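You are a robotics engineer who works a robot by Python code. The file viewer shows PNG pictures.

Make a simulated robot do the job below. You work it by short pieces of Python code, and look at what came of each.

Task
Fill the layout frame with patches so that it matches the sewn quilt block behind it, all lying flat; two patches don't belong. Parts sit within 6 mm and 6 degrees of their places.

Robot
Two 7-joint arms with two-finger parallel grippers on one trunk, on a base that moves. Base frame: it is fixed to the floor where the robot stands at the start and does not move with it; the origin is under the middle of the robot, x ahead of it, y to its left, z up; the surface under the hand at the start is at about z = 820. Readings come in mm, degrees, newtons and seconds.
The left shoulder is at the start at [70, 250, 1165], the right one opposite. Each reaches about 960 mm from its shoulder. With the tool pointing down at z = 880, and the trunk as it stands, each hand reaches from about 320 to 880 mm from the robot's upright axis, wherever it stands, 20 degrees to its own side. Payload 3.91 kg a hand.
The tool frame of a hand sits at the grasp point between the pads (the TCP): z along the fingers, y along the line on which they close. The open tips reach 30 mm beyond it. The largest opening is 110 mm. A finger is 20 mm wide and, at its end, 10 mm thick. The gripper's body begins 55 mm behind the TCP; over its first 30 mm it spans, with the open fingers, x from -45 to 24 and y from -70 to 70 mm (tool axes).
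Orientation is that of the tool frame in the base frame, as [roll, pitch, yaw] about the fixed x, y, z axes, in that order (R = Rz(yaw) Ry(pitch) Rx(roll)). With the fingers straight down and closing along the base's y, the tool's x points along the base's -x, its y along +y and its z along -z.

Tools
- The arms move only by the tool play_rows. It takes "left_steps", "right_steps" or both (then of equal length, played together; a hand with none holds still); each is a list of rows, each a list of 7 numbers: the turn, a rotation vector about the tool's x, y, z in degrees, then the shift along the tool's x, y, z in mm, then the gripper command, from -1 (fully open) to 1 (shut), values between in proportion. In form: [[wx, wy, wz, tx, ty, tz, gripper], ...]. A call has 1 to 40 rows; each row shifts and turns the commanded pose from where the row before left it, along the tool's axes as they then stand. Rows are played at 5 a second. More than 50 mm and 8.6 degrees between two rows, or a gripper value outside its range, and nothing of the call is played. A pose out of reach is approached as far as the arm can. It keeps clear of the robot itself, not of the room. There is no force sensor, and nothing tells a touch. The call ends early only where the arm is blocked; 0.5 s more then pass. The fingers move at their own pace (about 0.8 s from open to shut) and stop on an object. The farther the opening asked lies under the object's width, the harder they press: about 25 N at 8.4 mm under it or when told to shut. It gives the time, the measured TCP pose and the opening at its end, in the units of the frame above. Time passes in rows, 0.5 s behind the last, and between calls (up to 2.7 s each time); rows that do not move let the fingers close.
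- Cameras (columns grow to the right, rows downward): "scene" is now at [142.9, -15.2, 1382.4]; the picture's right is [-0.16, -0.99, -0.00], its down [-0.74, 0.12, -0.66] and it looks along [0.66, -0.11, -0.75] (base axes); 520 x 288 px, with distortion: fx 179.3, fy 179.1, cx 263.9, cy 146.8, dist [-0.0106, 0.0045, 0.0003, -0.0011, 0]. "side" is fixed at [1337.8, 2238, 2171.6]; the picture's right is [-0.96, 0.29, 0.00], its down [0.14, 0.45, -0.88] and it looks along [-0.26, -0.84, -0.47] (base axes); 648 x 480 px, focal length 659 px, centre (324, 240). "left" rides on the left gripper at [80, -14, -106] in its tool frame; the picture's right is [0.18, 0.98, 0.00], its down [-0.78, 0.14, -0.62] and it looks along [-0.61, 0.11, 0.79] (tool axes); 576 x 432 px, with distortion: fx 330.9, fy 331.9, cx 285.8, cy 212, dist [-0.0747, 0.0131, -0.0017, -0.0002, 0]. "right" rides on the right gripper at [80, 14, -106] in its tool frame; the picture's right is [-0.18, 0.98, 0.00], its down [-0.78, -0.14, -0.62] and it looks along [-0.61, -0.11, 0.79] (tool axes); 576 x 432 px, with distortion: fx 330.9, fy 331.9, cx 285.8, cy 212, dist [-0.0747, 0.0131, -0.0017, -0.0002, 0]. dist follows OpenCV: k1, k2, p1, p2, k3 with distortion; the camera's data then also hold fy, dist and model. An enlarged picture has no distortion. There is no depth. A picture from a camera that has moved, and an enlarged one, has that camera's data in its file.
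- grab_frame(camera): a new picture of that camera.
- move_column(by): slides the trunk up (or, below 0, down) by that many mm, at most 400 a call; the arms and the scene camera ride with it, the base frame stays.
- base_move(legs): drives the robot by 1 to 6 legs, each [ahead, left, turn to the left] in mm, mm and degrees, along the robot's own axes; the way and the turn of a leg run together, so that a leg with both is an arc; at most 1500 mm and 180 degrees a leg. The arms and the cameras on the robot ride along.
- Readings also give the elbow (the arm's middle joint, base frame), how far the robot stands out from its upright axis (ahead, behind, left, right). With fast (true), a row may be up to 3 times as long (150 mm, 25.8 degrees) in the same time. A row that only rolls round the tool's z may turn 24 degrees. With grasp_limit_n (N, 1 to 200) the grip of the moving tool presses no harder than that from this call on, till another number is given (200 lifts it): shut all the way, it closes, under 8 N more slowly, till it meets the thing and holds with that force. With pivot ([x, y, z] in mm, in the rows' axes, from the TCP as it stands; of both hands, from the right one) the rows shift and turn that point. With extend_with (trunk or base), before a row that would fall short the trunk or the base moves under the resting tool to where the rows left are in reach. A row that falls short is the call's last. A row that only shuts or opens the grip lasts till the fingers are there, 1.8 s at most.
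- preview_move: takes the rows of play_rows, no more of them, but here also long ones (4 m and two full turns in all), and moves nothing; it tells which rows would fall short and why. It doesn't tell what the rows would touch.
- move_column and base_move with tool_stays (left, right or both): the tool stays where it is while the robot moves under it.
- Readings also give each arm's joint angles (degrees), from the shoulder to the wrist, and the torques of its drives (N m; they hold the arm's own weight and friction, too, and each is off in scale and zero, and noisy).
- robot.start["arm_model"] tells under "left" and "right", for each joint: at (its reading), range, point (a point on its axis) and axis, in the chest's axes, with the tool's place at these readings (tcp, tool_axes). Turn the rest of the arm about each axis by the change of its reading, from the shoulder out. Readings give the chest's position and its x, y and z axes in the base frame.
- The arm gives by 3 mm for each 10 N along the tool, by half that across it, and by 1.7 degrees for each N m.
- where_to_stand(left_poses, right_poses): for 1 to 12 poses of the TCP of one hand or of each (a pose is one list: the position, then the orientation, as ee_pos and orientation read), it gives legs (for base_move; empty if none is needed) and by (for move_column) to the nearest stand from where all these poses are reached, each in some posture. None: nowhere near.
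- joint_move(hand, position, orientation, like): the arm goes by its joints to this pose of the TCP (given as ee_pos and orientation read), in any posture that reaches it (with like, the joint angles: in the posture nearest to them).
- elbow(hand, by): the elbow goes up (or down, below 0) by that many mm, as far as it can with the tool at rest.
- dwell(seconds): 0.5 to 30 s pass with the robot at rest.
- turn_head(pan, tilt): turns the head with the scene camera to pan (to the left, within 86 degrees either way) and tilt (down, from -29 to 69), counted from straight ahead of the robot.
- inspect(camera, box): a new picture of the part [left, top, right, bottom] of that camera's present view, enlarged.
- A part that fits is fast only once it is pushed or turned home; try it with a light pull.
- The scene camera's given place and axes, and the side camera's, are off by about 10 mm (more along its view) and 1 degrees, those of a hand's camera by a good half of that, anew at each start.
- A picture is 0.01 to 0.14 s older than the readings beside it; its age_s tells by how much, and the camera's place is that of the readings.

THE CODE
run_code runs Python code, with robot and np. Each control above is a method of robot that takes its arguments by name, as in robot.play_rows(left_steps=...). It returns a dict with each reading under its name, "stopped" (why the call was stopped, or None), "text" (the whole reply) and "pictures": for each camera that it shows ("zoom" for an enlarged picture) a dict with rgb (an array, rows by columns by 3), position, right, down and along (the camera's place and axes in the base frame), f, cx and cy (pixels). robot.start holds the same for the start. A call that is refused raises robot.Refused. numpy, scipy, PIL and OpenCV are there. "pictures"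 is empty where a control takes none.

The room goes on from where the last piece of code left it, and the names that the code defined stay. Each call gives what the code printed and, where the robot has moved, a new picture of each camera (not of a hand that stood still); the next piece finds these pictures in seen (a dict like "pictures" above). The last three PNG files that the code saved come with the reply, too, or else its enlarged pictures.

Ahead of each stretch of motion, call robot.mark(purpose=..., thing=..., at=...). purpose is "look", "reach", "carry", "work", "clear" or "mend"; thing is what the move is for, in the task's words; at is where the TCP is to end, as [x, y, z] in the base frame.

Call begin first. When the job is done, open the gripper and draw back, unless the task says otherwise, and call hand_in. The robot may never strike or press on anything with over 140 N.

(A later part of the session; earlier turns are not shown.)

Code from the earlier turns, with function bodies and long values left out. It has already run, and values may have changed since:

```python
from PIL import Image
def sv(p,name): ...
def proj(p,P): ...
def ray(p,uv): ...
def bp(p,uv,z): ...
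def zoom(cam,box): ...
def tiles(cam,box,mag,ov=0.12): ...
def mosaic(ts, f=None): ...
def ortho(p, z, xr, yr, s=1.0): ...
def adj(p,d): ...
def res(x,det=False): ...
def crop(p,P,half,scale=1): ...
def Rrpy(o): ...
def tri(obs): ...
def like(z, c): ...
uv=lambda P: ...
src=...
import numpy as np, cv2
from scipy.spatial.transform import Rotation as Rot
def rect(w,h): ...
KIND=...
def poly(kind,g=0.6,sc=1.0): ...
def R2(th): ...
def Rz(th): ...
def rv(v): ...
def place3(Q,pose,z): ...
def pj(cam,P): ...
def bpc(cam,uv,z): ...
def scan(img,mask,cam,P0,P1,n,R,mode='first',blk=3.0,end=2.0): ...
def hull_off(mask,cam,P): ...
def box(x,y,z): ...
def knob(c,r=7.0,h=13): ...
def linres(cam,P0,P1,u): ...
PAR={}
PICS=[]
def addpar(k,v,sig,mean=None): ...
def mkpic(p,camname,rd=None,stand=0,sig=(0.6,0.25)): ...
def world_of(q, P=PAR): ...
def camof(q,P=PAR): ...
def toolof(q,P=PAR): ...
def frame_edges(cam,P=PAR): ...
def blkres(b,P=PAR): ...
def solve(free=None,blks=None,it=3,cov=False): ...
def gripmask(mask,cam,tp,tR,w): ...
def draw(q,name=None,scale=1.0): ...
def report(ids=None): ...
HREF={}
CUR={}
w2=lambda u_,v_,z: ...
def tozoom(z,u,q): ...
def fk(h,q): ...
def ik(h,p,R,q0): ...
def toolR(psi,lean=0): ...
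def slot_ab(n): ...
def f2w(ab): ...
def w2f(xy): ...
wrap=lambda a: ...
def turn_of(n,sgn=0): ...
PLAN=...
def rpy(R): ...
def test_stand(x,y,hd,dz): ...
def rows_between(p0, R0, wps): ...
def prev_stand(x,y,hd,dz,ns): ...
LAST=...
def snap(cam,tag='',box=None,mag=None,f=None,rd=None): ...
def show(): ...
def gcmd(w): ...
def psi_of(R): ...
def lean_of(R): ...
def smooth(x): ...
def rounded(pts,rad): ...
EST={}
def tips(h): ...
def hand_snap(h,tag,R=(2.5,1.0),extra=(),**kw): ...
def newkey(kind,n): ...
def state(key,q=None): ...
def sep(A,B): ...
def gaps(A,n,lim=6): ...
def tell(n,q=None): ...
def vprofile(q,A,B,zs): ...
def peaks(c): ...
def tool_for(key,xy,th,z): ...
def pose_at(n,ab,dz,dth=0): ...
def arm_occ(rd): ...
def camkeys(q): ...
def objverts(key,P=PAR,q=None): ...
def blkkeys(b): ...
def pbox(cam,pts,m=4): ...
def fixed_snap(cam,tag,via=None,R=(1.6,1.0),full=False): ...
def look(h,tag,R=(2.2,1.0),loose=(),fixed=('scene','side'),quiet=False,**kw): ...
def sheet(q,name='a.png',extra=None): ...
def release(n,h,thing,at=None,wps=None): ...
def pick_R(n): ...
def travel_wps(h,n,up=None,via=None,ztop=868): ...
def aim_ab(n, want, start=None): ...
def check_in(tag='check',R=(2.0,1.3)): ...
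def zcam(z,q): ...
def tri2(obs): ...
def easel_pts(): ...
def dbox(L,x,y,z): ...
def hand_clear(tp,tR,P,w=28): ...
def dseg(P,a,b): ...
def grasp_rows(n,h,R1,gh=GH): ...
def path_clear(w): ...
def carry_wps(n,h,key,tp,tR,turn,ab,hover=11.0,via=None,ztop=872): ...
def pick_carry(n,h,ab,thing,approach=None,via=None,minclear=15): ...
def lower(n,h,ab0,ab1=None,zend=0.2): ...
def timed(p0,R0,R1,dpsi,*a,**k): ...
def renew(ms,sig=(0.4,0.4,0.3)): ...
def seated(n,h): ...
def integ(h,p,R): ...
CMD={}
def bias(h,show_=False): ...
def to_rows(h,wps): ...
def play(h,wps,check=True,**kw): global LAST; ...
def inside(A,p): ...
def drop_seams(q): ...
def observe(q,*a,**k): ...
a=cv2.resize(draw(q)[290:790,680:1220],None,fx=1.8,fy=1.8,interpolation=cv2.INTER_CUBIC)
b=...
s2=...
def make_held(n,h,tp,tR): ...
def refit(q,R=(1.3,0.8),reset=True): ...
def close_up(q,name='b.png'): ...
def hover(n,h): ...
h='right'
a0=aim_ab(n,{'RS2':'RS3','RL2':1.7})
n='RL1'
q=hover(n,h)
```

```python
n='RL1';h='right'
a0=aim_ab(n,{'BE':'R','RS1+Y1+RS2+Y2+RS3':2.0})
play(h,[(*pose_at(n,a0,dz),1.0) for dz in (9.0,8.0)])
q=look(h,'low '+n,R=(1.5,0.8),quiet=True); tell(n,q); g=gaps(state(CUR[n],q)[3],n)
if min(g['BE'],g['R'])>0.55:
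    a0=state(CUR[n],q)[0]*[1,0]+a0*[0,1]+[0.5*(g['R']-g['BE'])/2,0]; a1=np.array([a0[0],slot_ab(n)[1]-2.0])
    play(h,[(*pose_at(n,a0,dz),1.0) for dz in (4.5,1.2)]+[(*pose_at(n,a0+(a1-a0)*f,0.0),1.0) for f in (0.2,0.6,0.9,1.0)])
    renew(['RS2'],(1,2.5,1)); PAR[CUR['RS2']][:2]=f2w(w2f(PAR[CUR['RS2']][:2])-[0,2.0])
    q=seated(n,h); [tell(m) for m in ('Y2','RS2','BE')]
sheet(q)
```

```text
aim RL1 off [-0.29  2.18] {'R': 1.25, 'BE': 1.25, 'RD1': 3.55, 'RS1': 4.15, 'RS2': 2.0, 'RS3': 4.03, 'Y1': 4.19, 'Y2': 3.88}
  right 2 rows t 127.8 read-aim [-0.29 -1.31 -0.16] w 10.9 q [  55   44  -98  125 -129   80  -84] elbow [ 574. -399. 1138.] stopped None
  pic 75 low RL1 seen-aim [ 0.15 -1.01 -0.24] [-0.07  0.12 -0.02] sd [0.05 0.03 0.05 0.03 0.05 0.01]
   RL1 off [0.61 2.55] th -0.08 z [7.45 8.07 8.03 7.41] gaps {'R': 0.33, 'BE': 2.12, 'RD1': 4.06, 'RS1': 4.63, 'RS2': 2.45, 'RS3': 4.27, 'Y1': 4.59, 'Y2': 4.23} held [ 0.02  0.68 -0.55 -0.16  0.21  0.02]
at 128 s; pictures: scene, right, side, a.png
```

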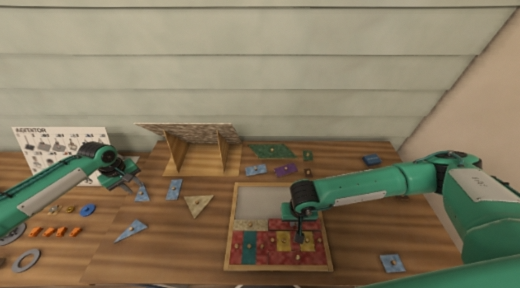

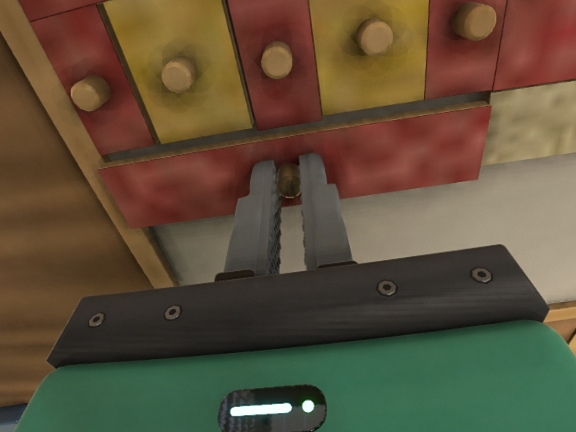

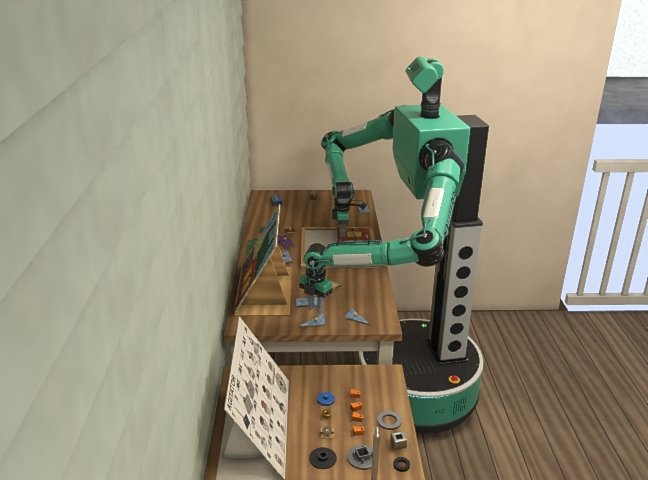

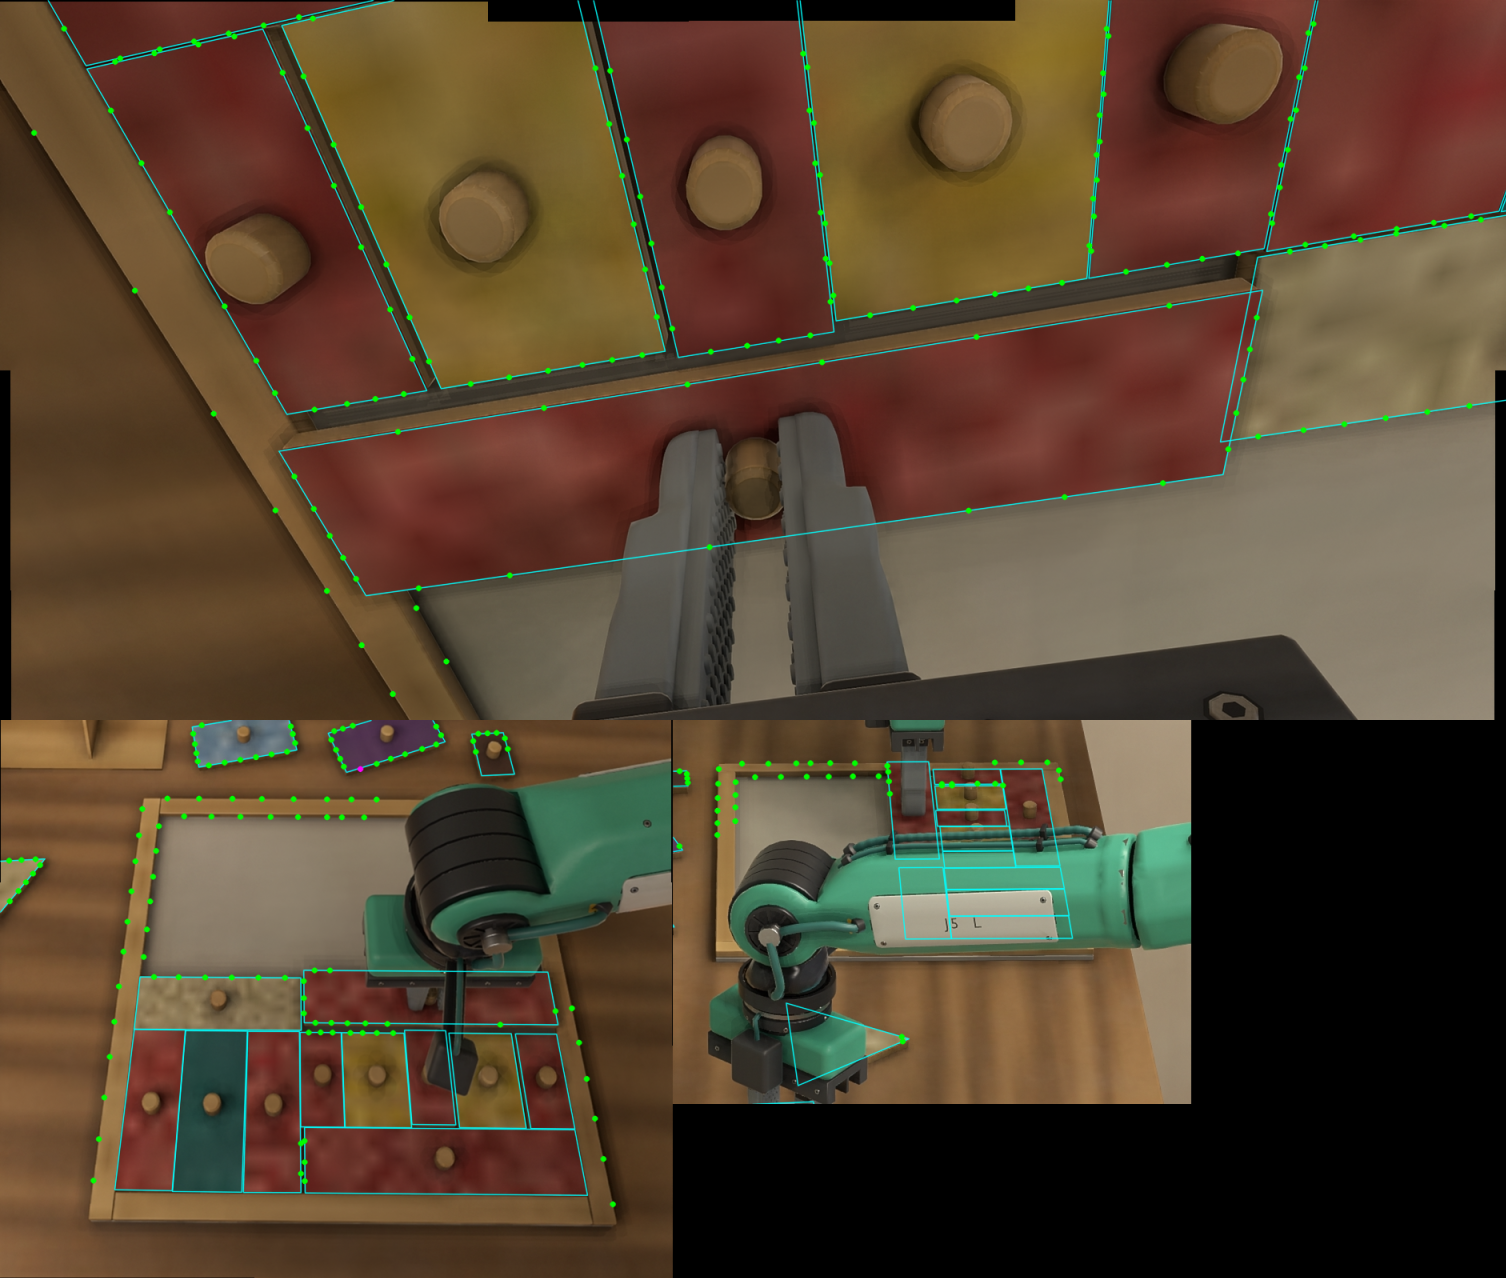

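```python
n='RL1';h='right'
a0=state(CUR[n],q)[0]+[-1.0,-0.3]; a1=np.array([a0[0]+0.3,slot_ab(n)[1]-2.2])
play(h,[(*pose_at(n,a0,dz),1.0) for dz in (7.3,4.0,1.0)]+[(*pose_at(n,a0+(a1-a0)*f,-0.1),1.0) for f in (0.2,0.6,0.9,1.0)])
k=newkey('in','RS2'); v=PAR[CUR['RS2']].copy(); v[:2]=f2w(w2f(v[:2])-[0,1.9]); addpar(k,v,[1,1,1]); CUR['RS2']=k
q=seated(n,h); [tell(m) for m in ('Y2','RS2','BE')]; sheet(q)
```

```text
right 7 rows t 129.3 read-aim [ 0.91 -0.85  1.13] w 10.9 q [  55   44  -98  125 -130   79  -84] elbow [ 568. -401. 1135.] stopped None
  pic 78 down RL1 seen-aim [ 0.64 -0.46  0.74] [0.28 0.03 0.29] sd [0.06 0.11 0.08 0.04 0.06 0.04]
   RL1 off [ 0.03 -1.52] th 0.27 z [1.08 0.22 0.19 1.05] gaps {'R': 0.84, 'BE': 1.54, 'RD1': 3.01, 'RS1': 0.03, 'RS2': 0.25, 'RS3': 0.6, 'Y1': 0.17, 'Y2': 0.37} held [ 0.03  0.68 -0.57 -0.16  0.28  0.01]
   Y2 off [-1.75 -1.  ] th -0.13 z [0. 0. 0. 0.] gaps {'RL2': 0.37, 'RS2': 1.95, 'RS3': 3.0} held 
   RS2 off [-2.99 -0.95] th 0.15 z [0. 0. 0. 0.] gaps {'RL2': 0.48, 'Y1': 0.62, 'Y2': 1.95} held 
   BE off [-0.7  -0.65] th 0.09 z [0. 0. 0. 0.] gaps {'L': 0.24, 'RD1': 0.83, 'RD2': -0.07, 'TEAL': 0.69, 'RS1': 1.45} held
at 129 s; pictures: scene, right, side, a.png
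```

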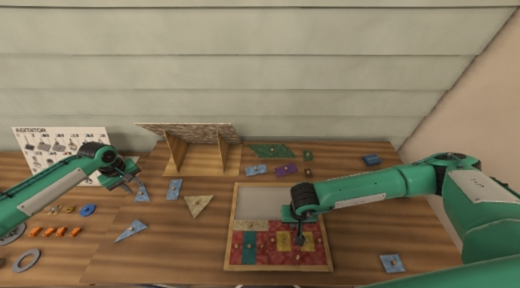

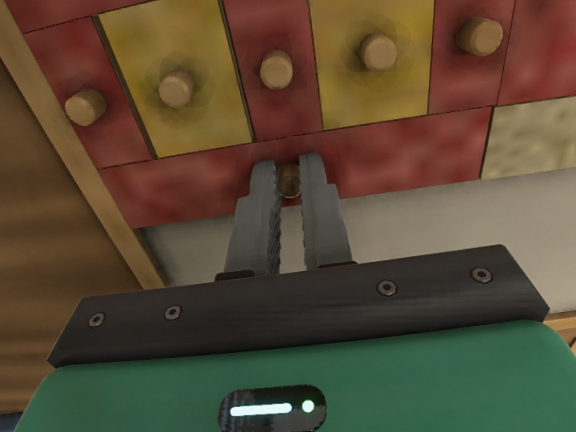

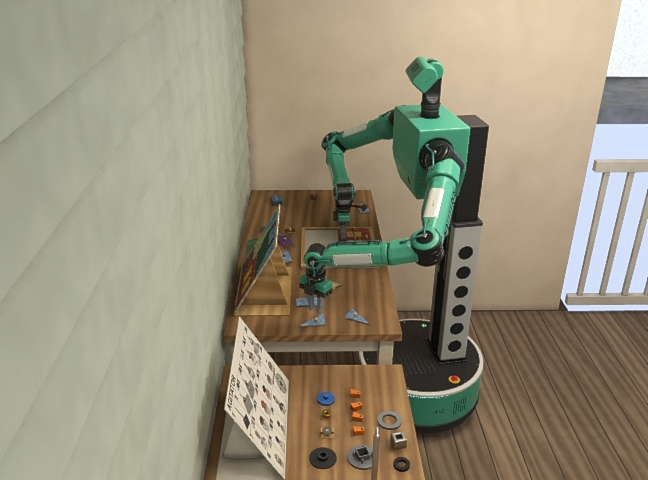

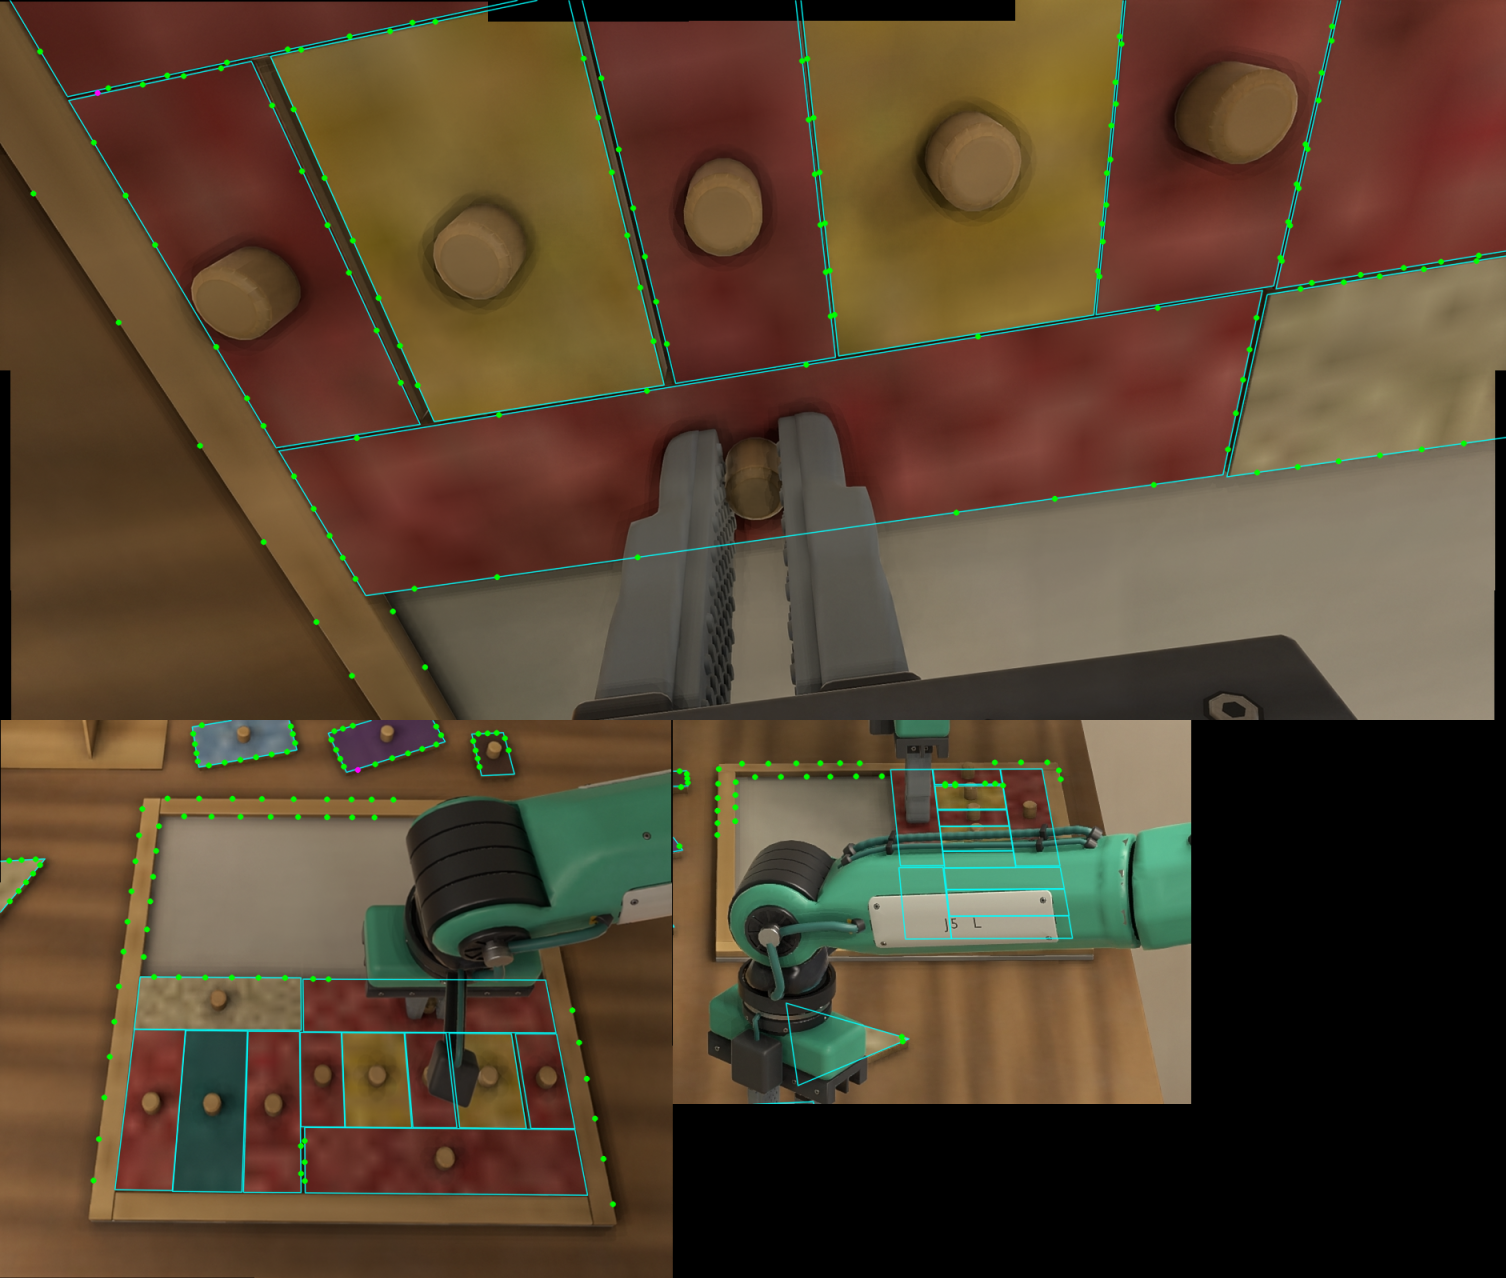

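```python
def relax(h,keep=0.45):
    b=bias(h); p0,R0=CMD[h][0]+b[:3],rv(b[3:])@CMD[h][1]; p,R=EST[h]
    EST[h]=(p0+(p-p0)*keep,rv(np.degrees(Rot.from_matrix(R@R0.T).as_rotvec())*(keep+0.15))@R0)
def lower(n,h,ab0,ab1=None,zend=-0.1):
    q=[x for x in PICS if x['cam']==h][-1]; c,th,z,A=state(CUR[n],q); z0=z.mean(); relax(h)
    w=[(*pose_at(n,ab0,dz),1.0) for dz in (max(z0-2,8.3),4.0,1.0)]
    if ab1 is None: w+=[(*pose_at(n,ab0,zend),1.0)]
    else: w+=[(*pose_at(n,ab0+(ab1-ab0)*f,zend),1.0) for f in (0.25,0.8,1.0)]
    play(h,w)
release('RL1','right','long red patch')
n='B2';h='right'
pick_carry(n,h,aim_ab(n,{'R':2.2,'F':2.2}),'blue patch',approach=travel_wps(h,n))
q=hover(n,h); tell('RL1')
```

```text
right 1 rows t 129.9 read-aim [-0.23 -1.19 -0.61] w 28.2 q [  54   44  -98  125 -130   79  -84] elbow [ 568. -401. 1135.] stopped None
   aim B2 off [-1.23 -1.33] {'R': 2.2, 'F': 2.2}
  right 16 rows t 134.1 read-aim [ 1.01 -0.35  0.4 ] w 11.0 q [  43   95 -108  133 -144   44 -114] elbow [ 334. -580. 1323.] stopped None
  right 14 rows t 137.5 read-aim [ 1.47  1.54 -0.3 ] w 11.0 q [  62   50  -94  110 -117   73 -106] elbow [ 568. -437. 1182.] stopped None
  pic 81 hover B2 seen-aim [-0.27  0.58 -0.11] [ 0.14 -0.14  0.25] sd [0.15 0.15 0.22 0.1  0.13 0.07]
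81 right hover B2 38 mad px 0.22 out 0 pn [ 0.16  0.91 -1.93  0.03 -0.01 -0.05]
82 scene hover B2 127 mad px 0.28 out 0 pn [-0.06 -0.08 -0.08  0.01 -0.01 -0.01]
83 side hover B2 56 mad px 0.34 out 0 pn [ 0. -0.  0. -0. -0.  0.]
   B2 off [-1.85 -1.57] th 0.02 z [10.57 11.29 11.03 10.32] gaps {'R': 2.8, 'F': 2.43} held [-0.03  0.12 -0.22 -0.09 -0.41 -0.82]
   RL1 off [ 0.03 -1.66] th 0.02 z [0. 0. 0. 0.] gaps {'R': 0.93, 'BE': 1.57, 'RD1': 2.93, 'RS1': 0.31, 'RS2': 0.13, 'RS3': 0.15, 'Y1': 0.33, 'Y2': 0.17} held
at 138 s; pictures: scene, right, side, a.png, b.png
```

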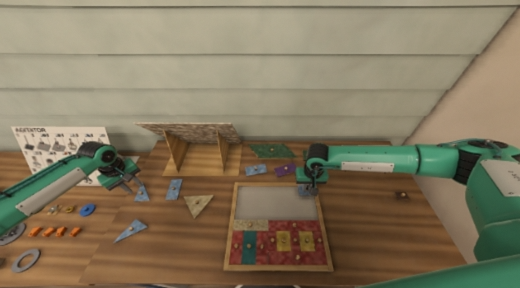

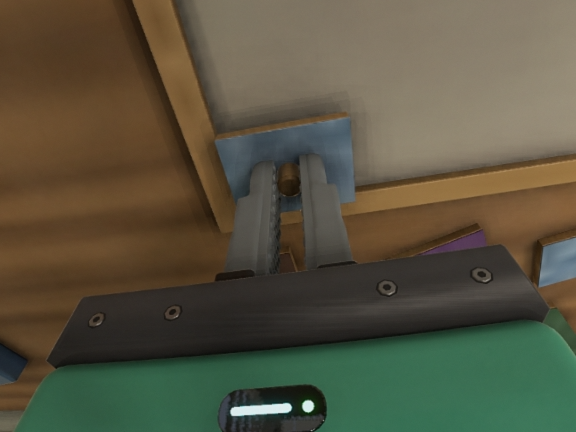

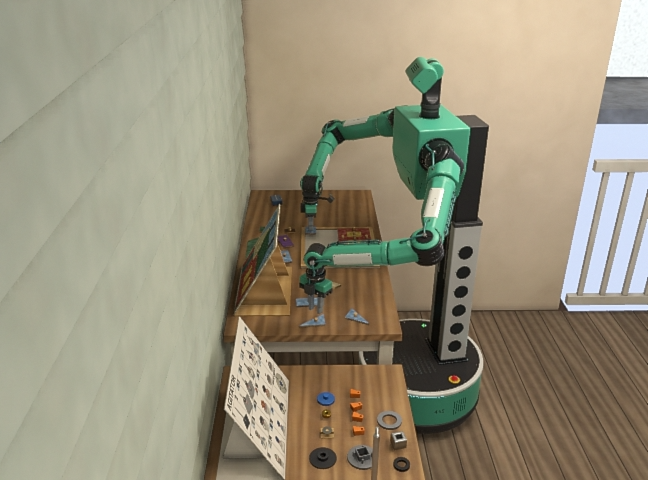

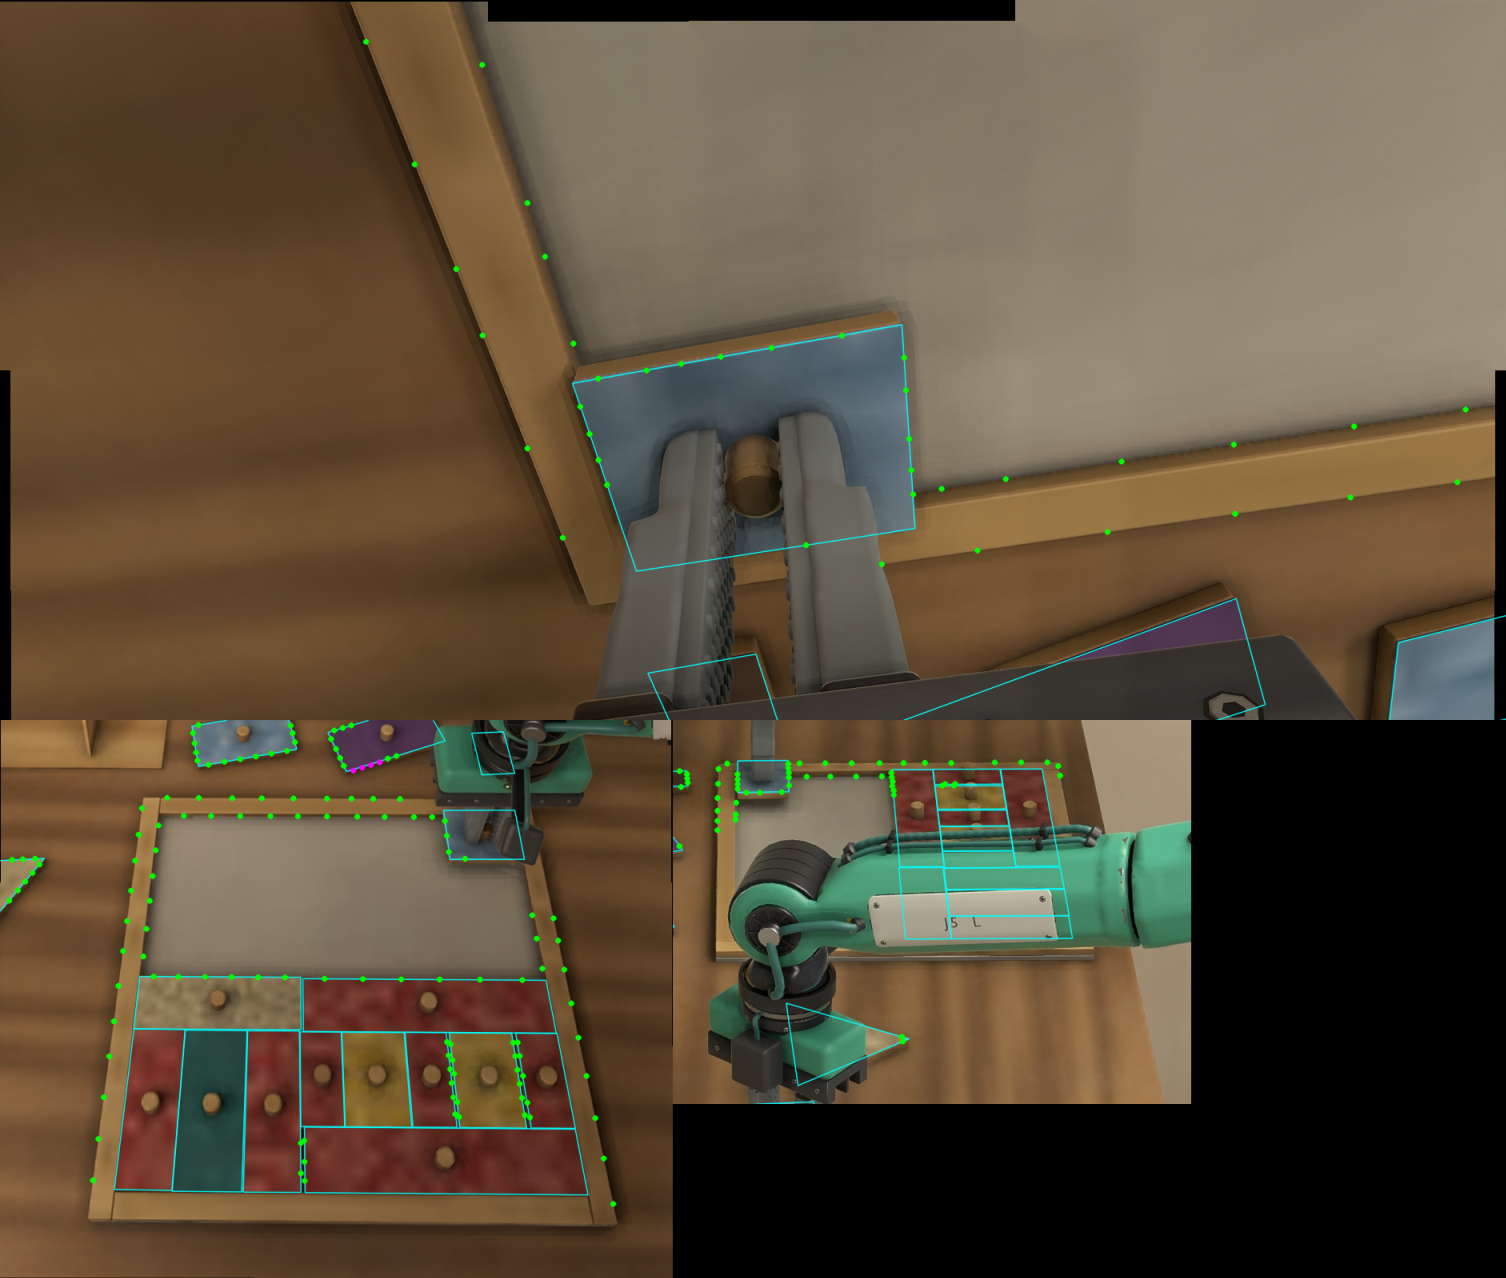

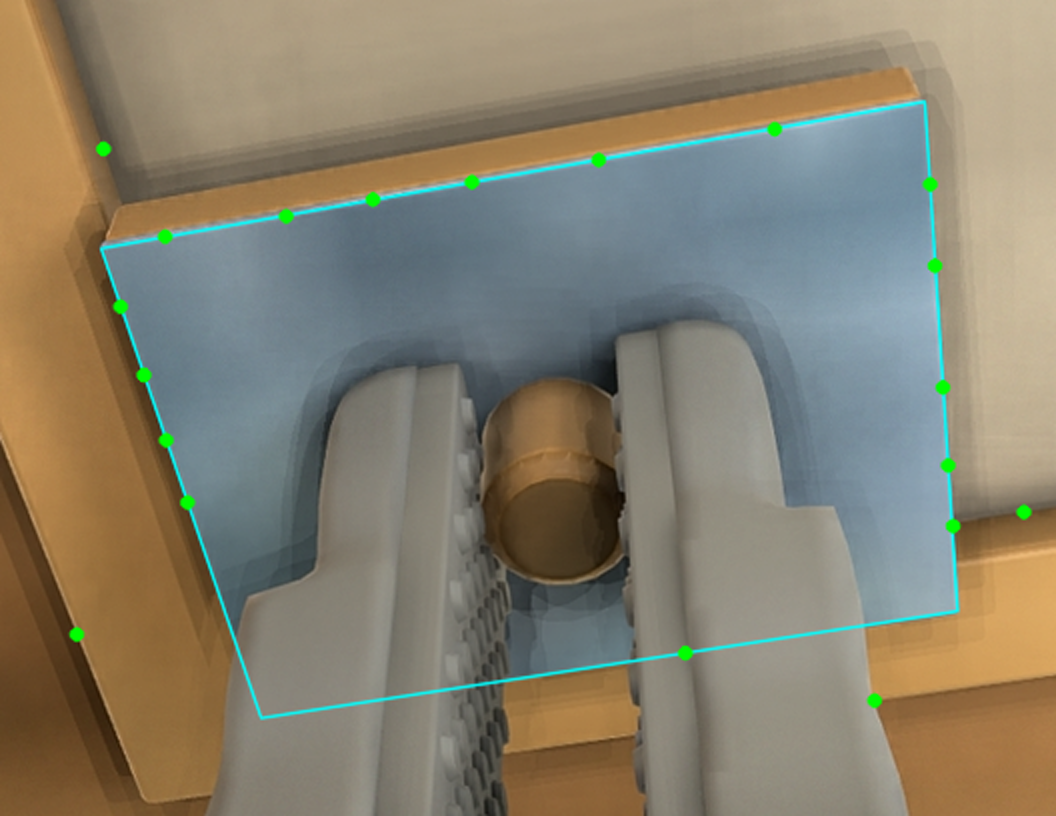

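```python
n='B2';h='right'
lower(n,h,aim_ab(n,{'R':1.9,'F':1.9}),aim_ab(n,{'R':-0.3,'F':-0.3}))
q=seated(n,h)
z=zoom('side',[380,260,596,420]); c=zcam(z,PICS[1]); sv(z,'a.png')
cs=camof(PICS[1]); cs=(cs[0],cs[1],659.4,np.array([323.5,239.5]))
for u_ in [(420,311),(540,310),(560,310)]: print(uv(bpc(cs,np.array(u_,float),0)))
C_=np.array(LAST['chest axes']).T; c0=np.array(LAST['chest position'])
for pl in (47,0):
    PLAN['C2']=(pl,90); R1=pick_R('C2'); tip,p=grasp_rows('C2','right',R1)
    qq,e=ik('right',C_.T@(p-c0),C_.T@R1,np.array(LAST['right_joint angles'])); print(qq.round(),uv(fk('right',qq)[2][3]@C_.T+c0))
print('shoulder',uv(fk('right',qq)[2][1]@C_.T+c0))
```

```text
aim B2 off [-0.93 -1.03] {'R': 1.9, 'F': 1.9}
   aim B2 off [1.27 1.17] {'R': -0.3, 'F': -0.3}
  right 6 rows t 139.0 read-aim [-1.21  1.39  0.71] w 11.0 q [  61   50  -94  109 -118   71 -107] elbow [ 563. -434. 1178.] stopped None
  pic 84 down B2 seen-aim [-0.41  1.38  0.57] [-0.16 -0.01  0.03] sd [0.15 0.14 0.19 0.1  0.13 0.07]
   B2 off [0.13 0.45] th 0.14 z [0.38 0.48 0.54 0.45] gaps {'R': 0.78, 'F': 0.35} held [-0.03  0.13 -0.12 -0.1  -0.37 -0.76]
[  41.97 -690.59    0.  ]
[-668.56 -688.91    0.  ]
[-787.   -686.88    0.  ]
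[  51.   85.  -90.   91.  -95.   51. -118.] [ 391.16 -567.44 1280.51]
[ 51.  85. -90.  91. -95.  51. -71.] [ 391.08 -567.45 1280.42]
shoulder [ 285.9  -182.42 1313.92]
at 139 s; pictures: scene, right, side, a.png
```

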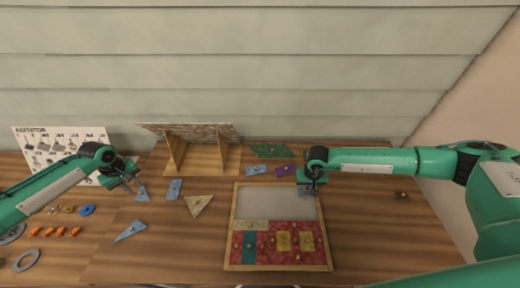

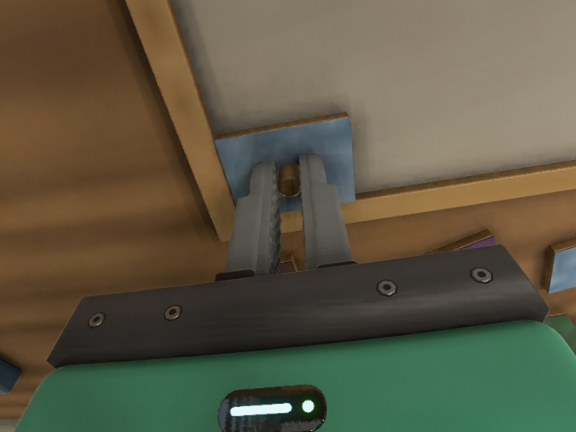

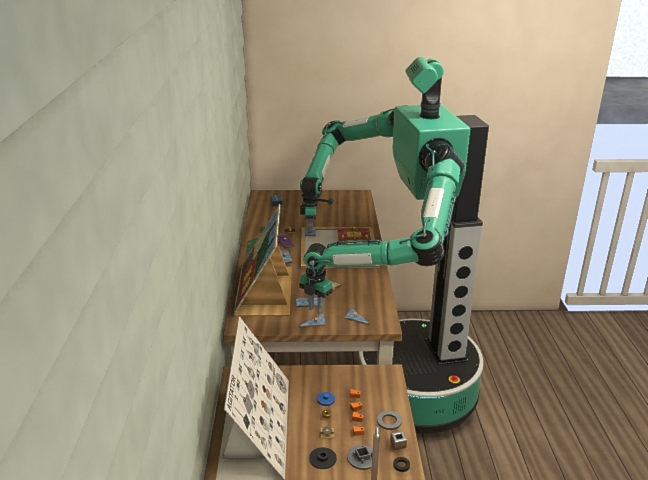

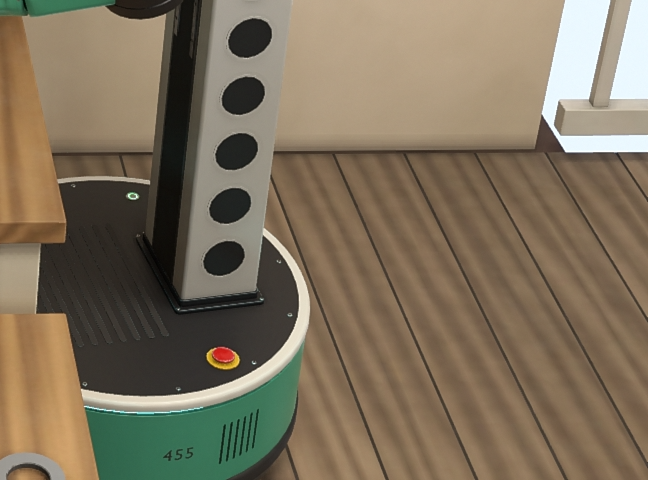

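```python
PLAN['C2']=(40,90)
release('B2','right','blue patch',wps=travel_wps('right','C2',up=45))
n='BT1';h='left'
q=hand_snap(h,'pre BT1',extra=[CUR[n]]); relax(h)
Qp=poly(KIND[n],*PAR['dims'][:2]); ab=slot_ab(n)+[-1.4,-0.7]; print(gaps(Qp+ab,n))
pick_carry(n,h,ab,'blue triangle')
q=hover(n,h); tell('B2')
```

```text
right 15 rows t 142.7 read-aim [-0.53 -0.11 -0.9 ] w 28.0 q [  54   89  -88   96  -95   56 -111] elbow [ 374. -575. 1298.] stopped None
  pic 87 pre BT1 seen-aim [ 0.7  -0.89 -0.6 ] [0.08 0.07 0.2 ] | cam-aim [ 0.07  0.71 -1.92]
87 left pre BT1 22 mad px 0.39 out 0 pn [ 0.44 -1.49  1.35  0.1  -0.03  0.12]
{'R': 2.37, 'B2': 1.94, 'RL1': 2.8}
  left 8 rows t 144.6 read-aim [-0.43 -1.09  1.1 ] w 10.8 q [ 44  56 -62  83  67 -75  64] elbow [ 322.  656. 1152.] stopped None
  left 30 rows t 151.8 read-aim [-0.39  0.12 -0.6 ] w 10.8 q [ 61 -14 -98  72  63 -82 -54] elbow [ 554.  248. 1128.] stopped None
  pic 88 hover BT1 seen-aim [-0.23  0.47 -1.66] [-0.09 -0.2   0.06] sd [0.08 0.1  0.04 0.07 0.05 0.02]
88 left hover BT1 76 mad px 0.57 out 3 pn [ 0.45  0.36 -0.04 -0.26 -0.08  0.03]
89 scene hover BT1 65 mad px 0.25 out 0 pn [ 0.05  0.02 -0.26  0.   -0.01 -0.01]
90 side hover BT1 122 mad px 0.24 out 0 pn [ 0.  0. -0.  0. -0.  0.]
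   BT1 off [-1.61 -1.08] th -2.37 z [8.22 9.62 9.25] gaps {'R': 1.29, 'B2': 0.78, 'RL1': 1.58} held [ 0.16 -0.15 -2.43 -0.31  0.62 -0.34]
   B2 off [0.49 0.61] th 0.16 z [0. 0. 0. 0.] gaps {'R': 0.41, 'F': 0.17} held
at 152 s; pictures: scene, right, left, side, a.png, b.png
```

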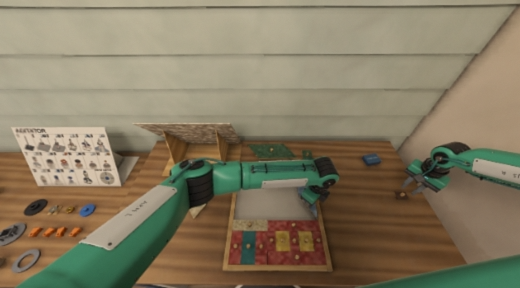

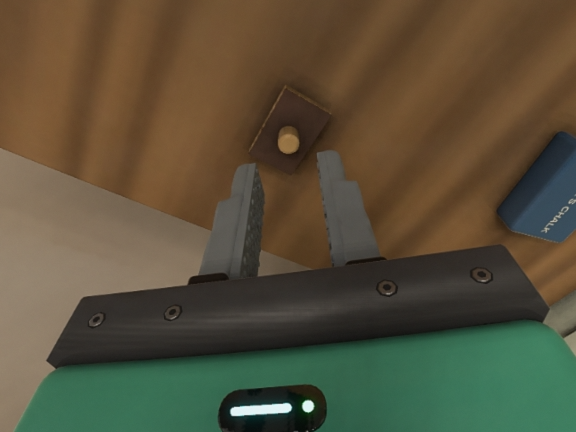

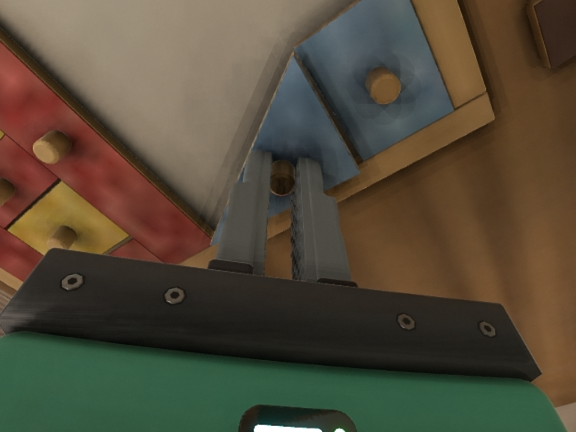

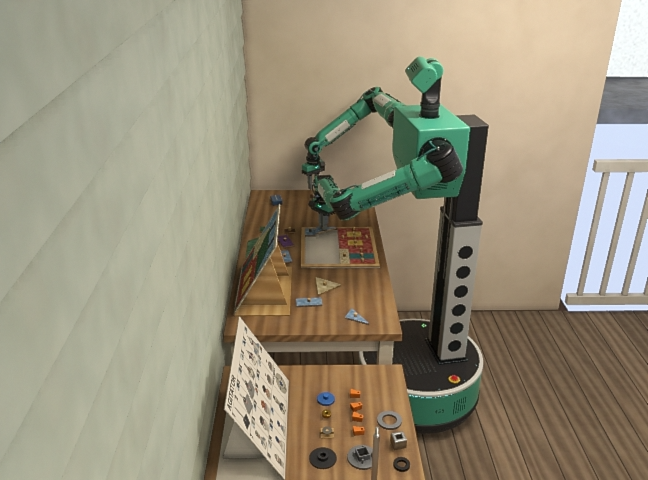

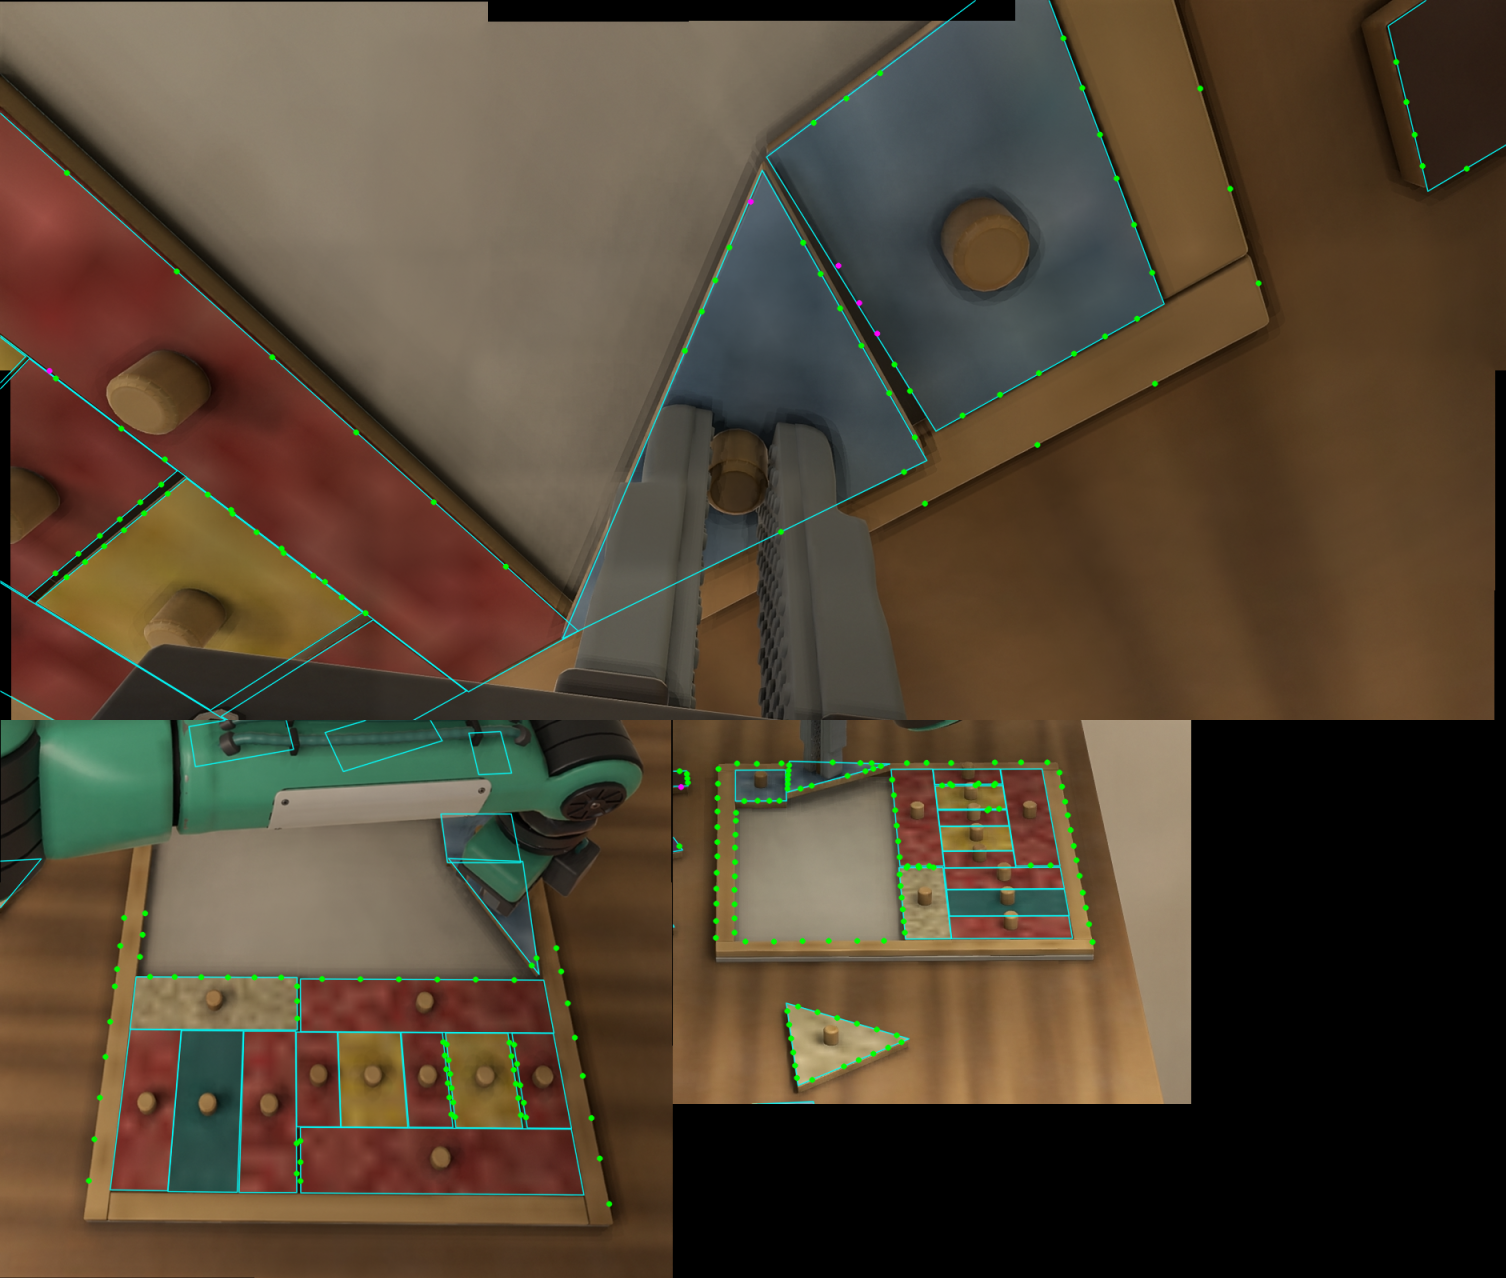

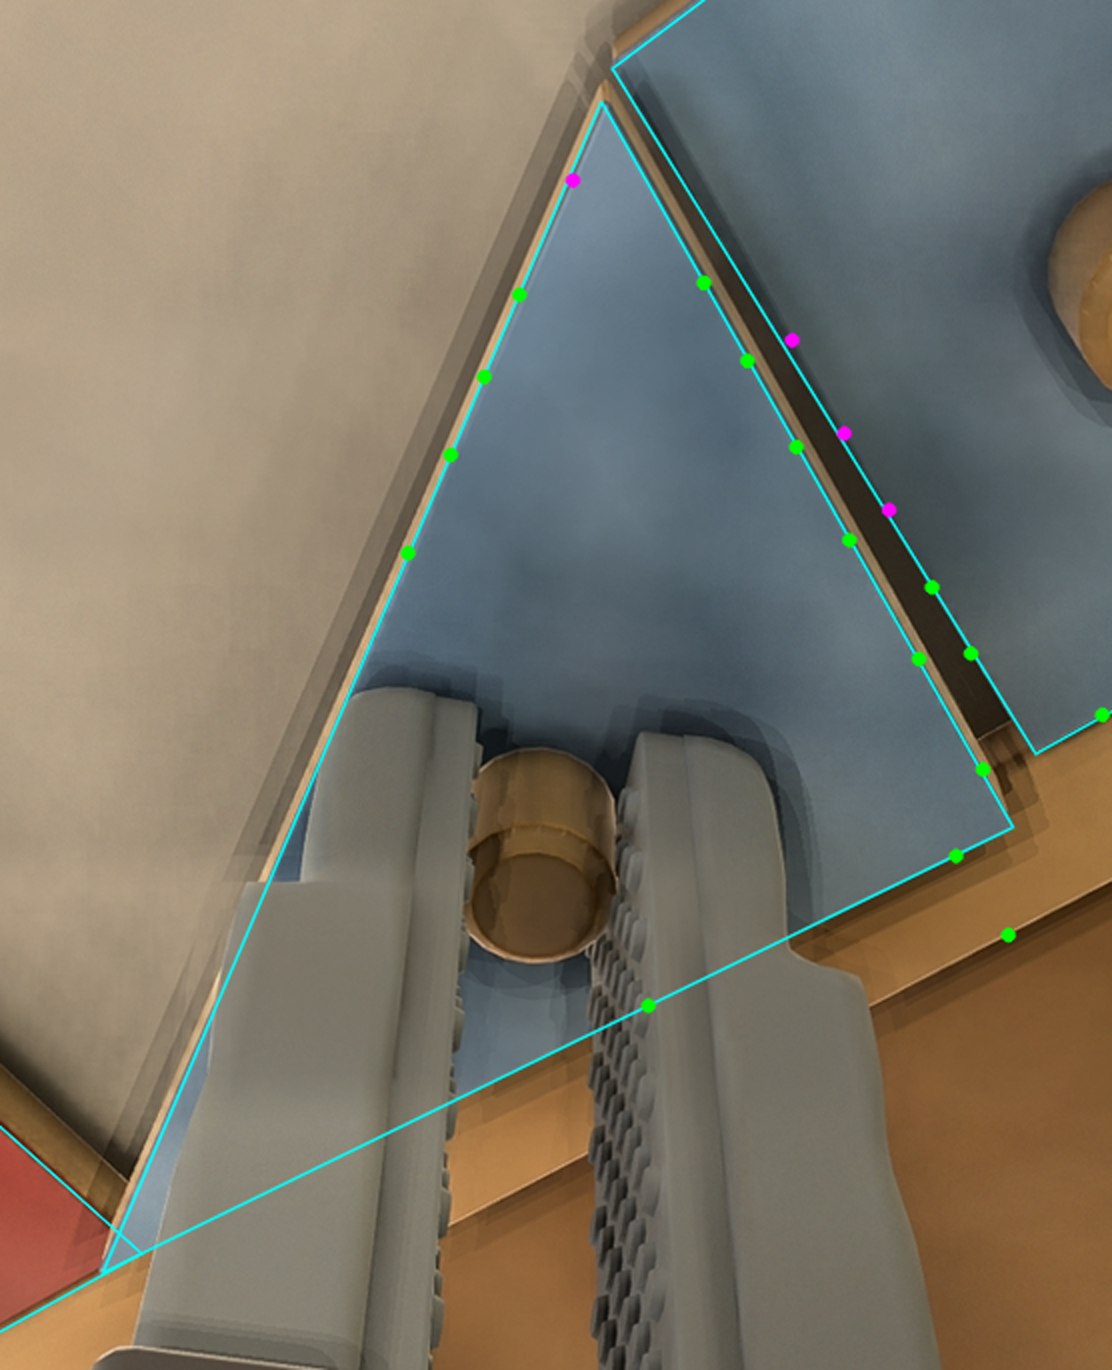

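```python
n='BT1';h='left'
lower(n,h,aim_ab(n,{'R':2.0,'B2':2.1}),aim_ab(n,{'R':-0.2,'B2':0.0}))
q=seated(n,h); release(n,h,'blue triangle')
n='B3a'; PLAN[n]=(-100,-90)
pick_carry(n,h,aim_ab(n,{'L':2.2,'F':2.2}),'blue patch',approach=travel_wps(h,n))
q=hover(n,h); tell('BT1')
```

```text
aim BT1 off [-1.03 -0.71] {'R': 2.0, 'B2': 2.1, 'RL1': 2.75}
   aim BT1 off [1.17 1.39] {'R': -0.2, 'B2': 0.0, 'RL1': 4.86}
  left 6 rows t 153.4 read-aim [-0.9  -0.31  1.59] w 10.8 q [ 60 -15 -98  70  63 -82 -53] elbow [ 553.  240. 1121.] stopped None
  pic 91 down BT1 seen-aim [-0.4   0.88  0.02] [-0.04 -0.1  -0.33] sd [0.09 0.08 0.05 0.07 0.06 0.02]
   BT1 off [0.66 0.77] th -0.53 z [-0.07 -0.53 -0.13] gaps {'R': 0.02, 'B2': 0.37, 'RL1': 3.97} held [ 0.39 -0.22 -2.62 -0.48  0.25  0.05]
  left 1 rows t 154.1 read-aim [-1.4  -2.39  0.57] w 27.9 q [ 60 -15 -98  70  63 -82 -53] elbow [ 551.  242. 1124.] stopped None
   aim B3a off [ 1.23 -1.33] {'L': 2.2, 'F': 2.2}
  left 24 rows t 159.2 read-aim [ 0.05 -1.08  0.3 ] w 11.4 q [ 51  48 -73  89  64 -77  24] elbow [ 379.  629. 1141.] stopped None
  left 18 rows t 163.1 read-aim [-0.13 -1.61 -0.5 ] w 11.4 q [ 61  18 -90  91  61 -82 -34] elbow [ 521.  463. 1126.] stopped None
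  pic 94 hover B3a seen-aim [-0.58 -0.72 -1.77] [ 0.02 -0.55  0.07] sd [0.06 0.04 0.04 0.04 0.03 0.02]
94 left hover B3a 68 mad px 0.52 out 0 pn [ 0.31 -0.36  0.87  0.04 -0.17 -0.16]
95 scene hover B3a 144 mad px 0.25 out 0 pn [-0.02  0.06 -0.05  0.01 -0.01 -0.01]
96 side hover B3a 71 mad px 0.16 out 0 pn [ 0.  0. -0.  0. -0. -0.]
   B3a off [ 1.56 -1.25] th 0.65 z [8.79 9.04 9.45 9.2 ] gaps {'L': 2.26, 'F': 1.58} held [-0.43  0.15  0.59 -0.12 -0.02 -0.31]
   BT1 off [0.11 0.41] th -0.04 z [0. 0. 0.] gaps {'R': 0.84, 'B2': 1.1, 'RL1': 3.7} held
at 163 s; pictures: scene, left, side, a.png, b.png
```

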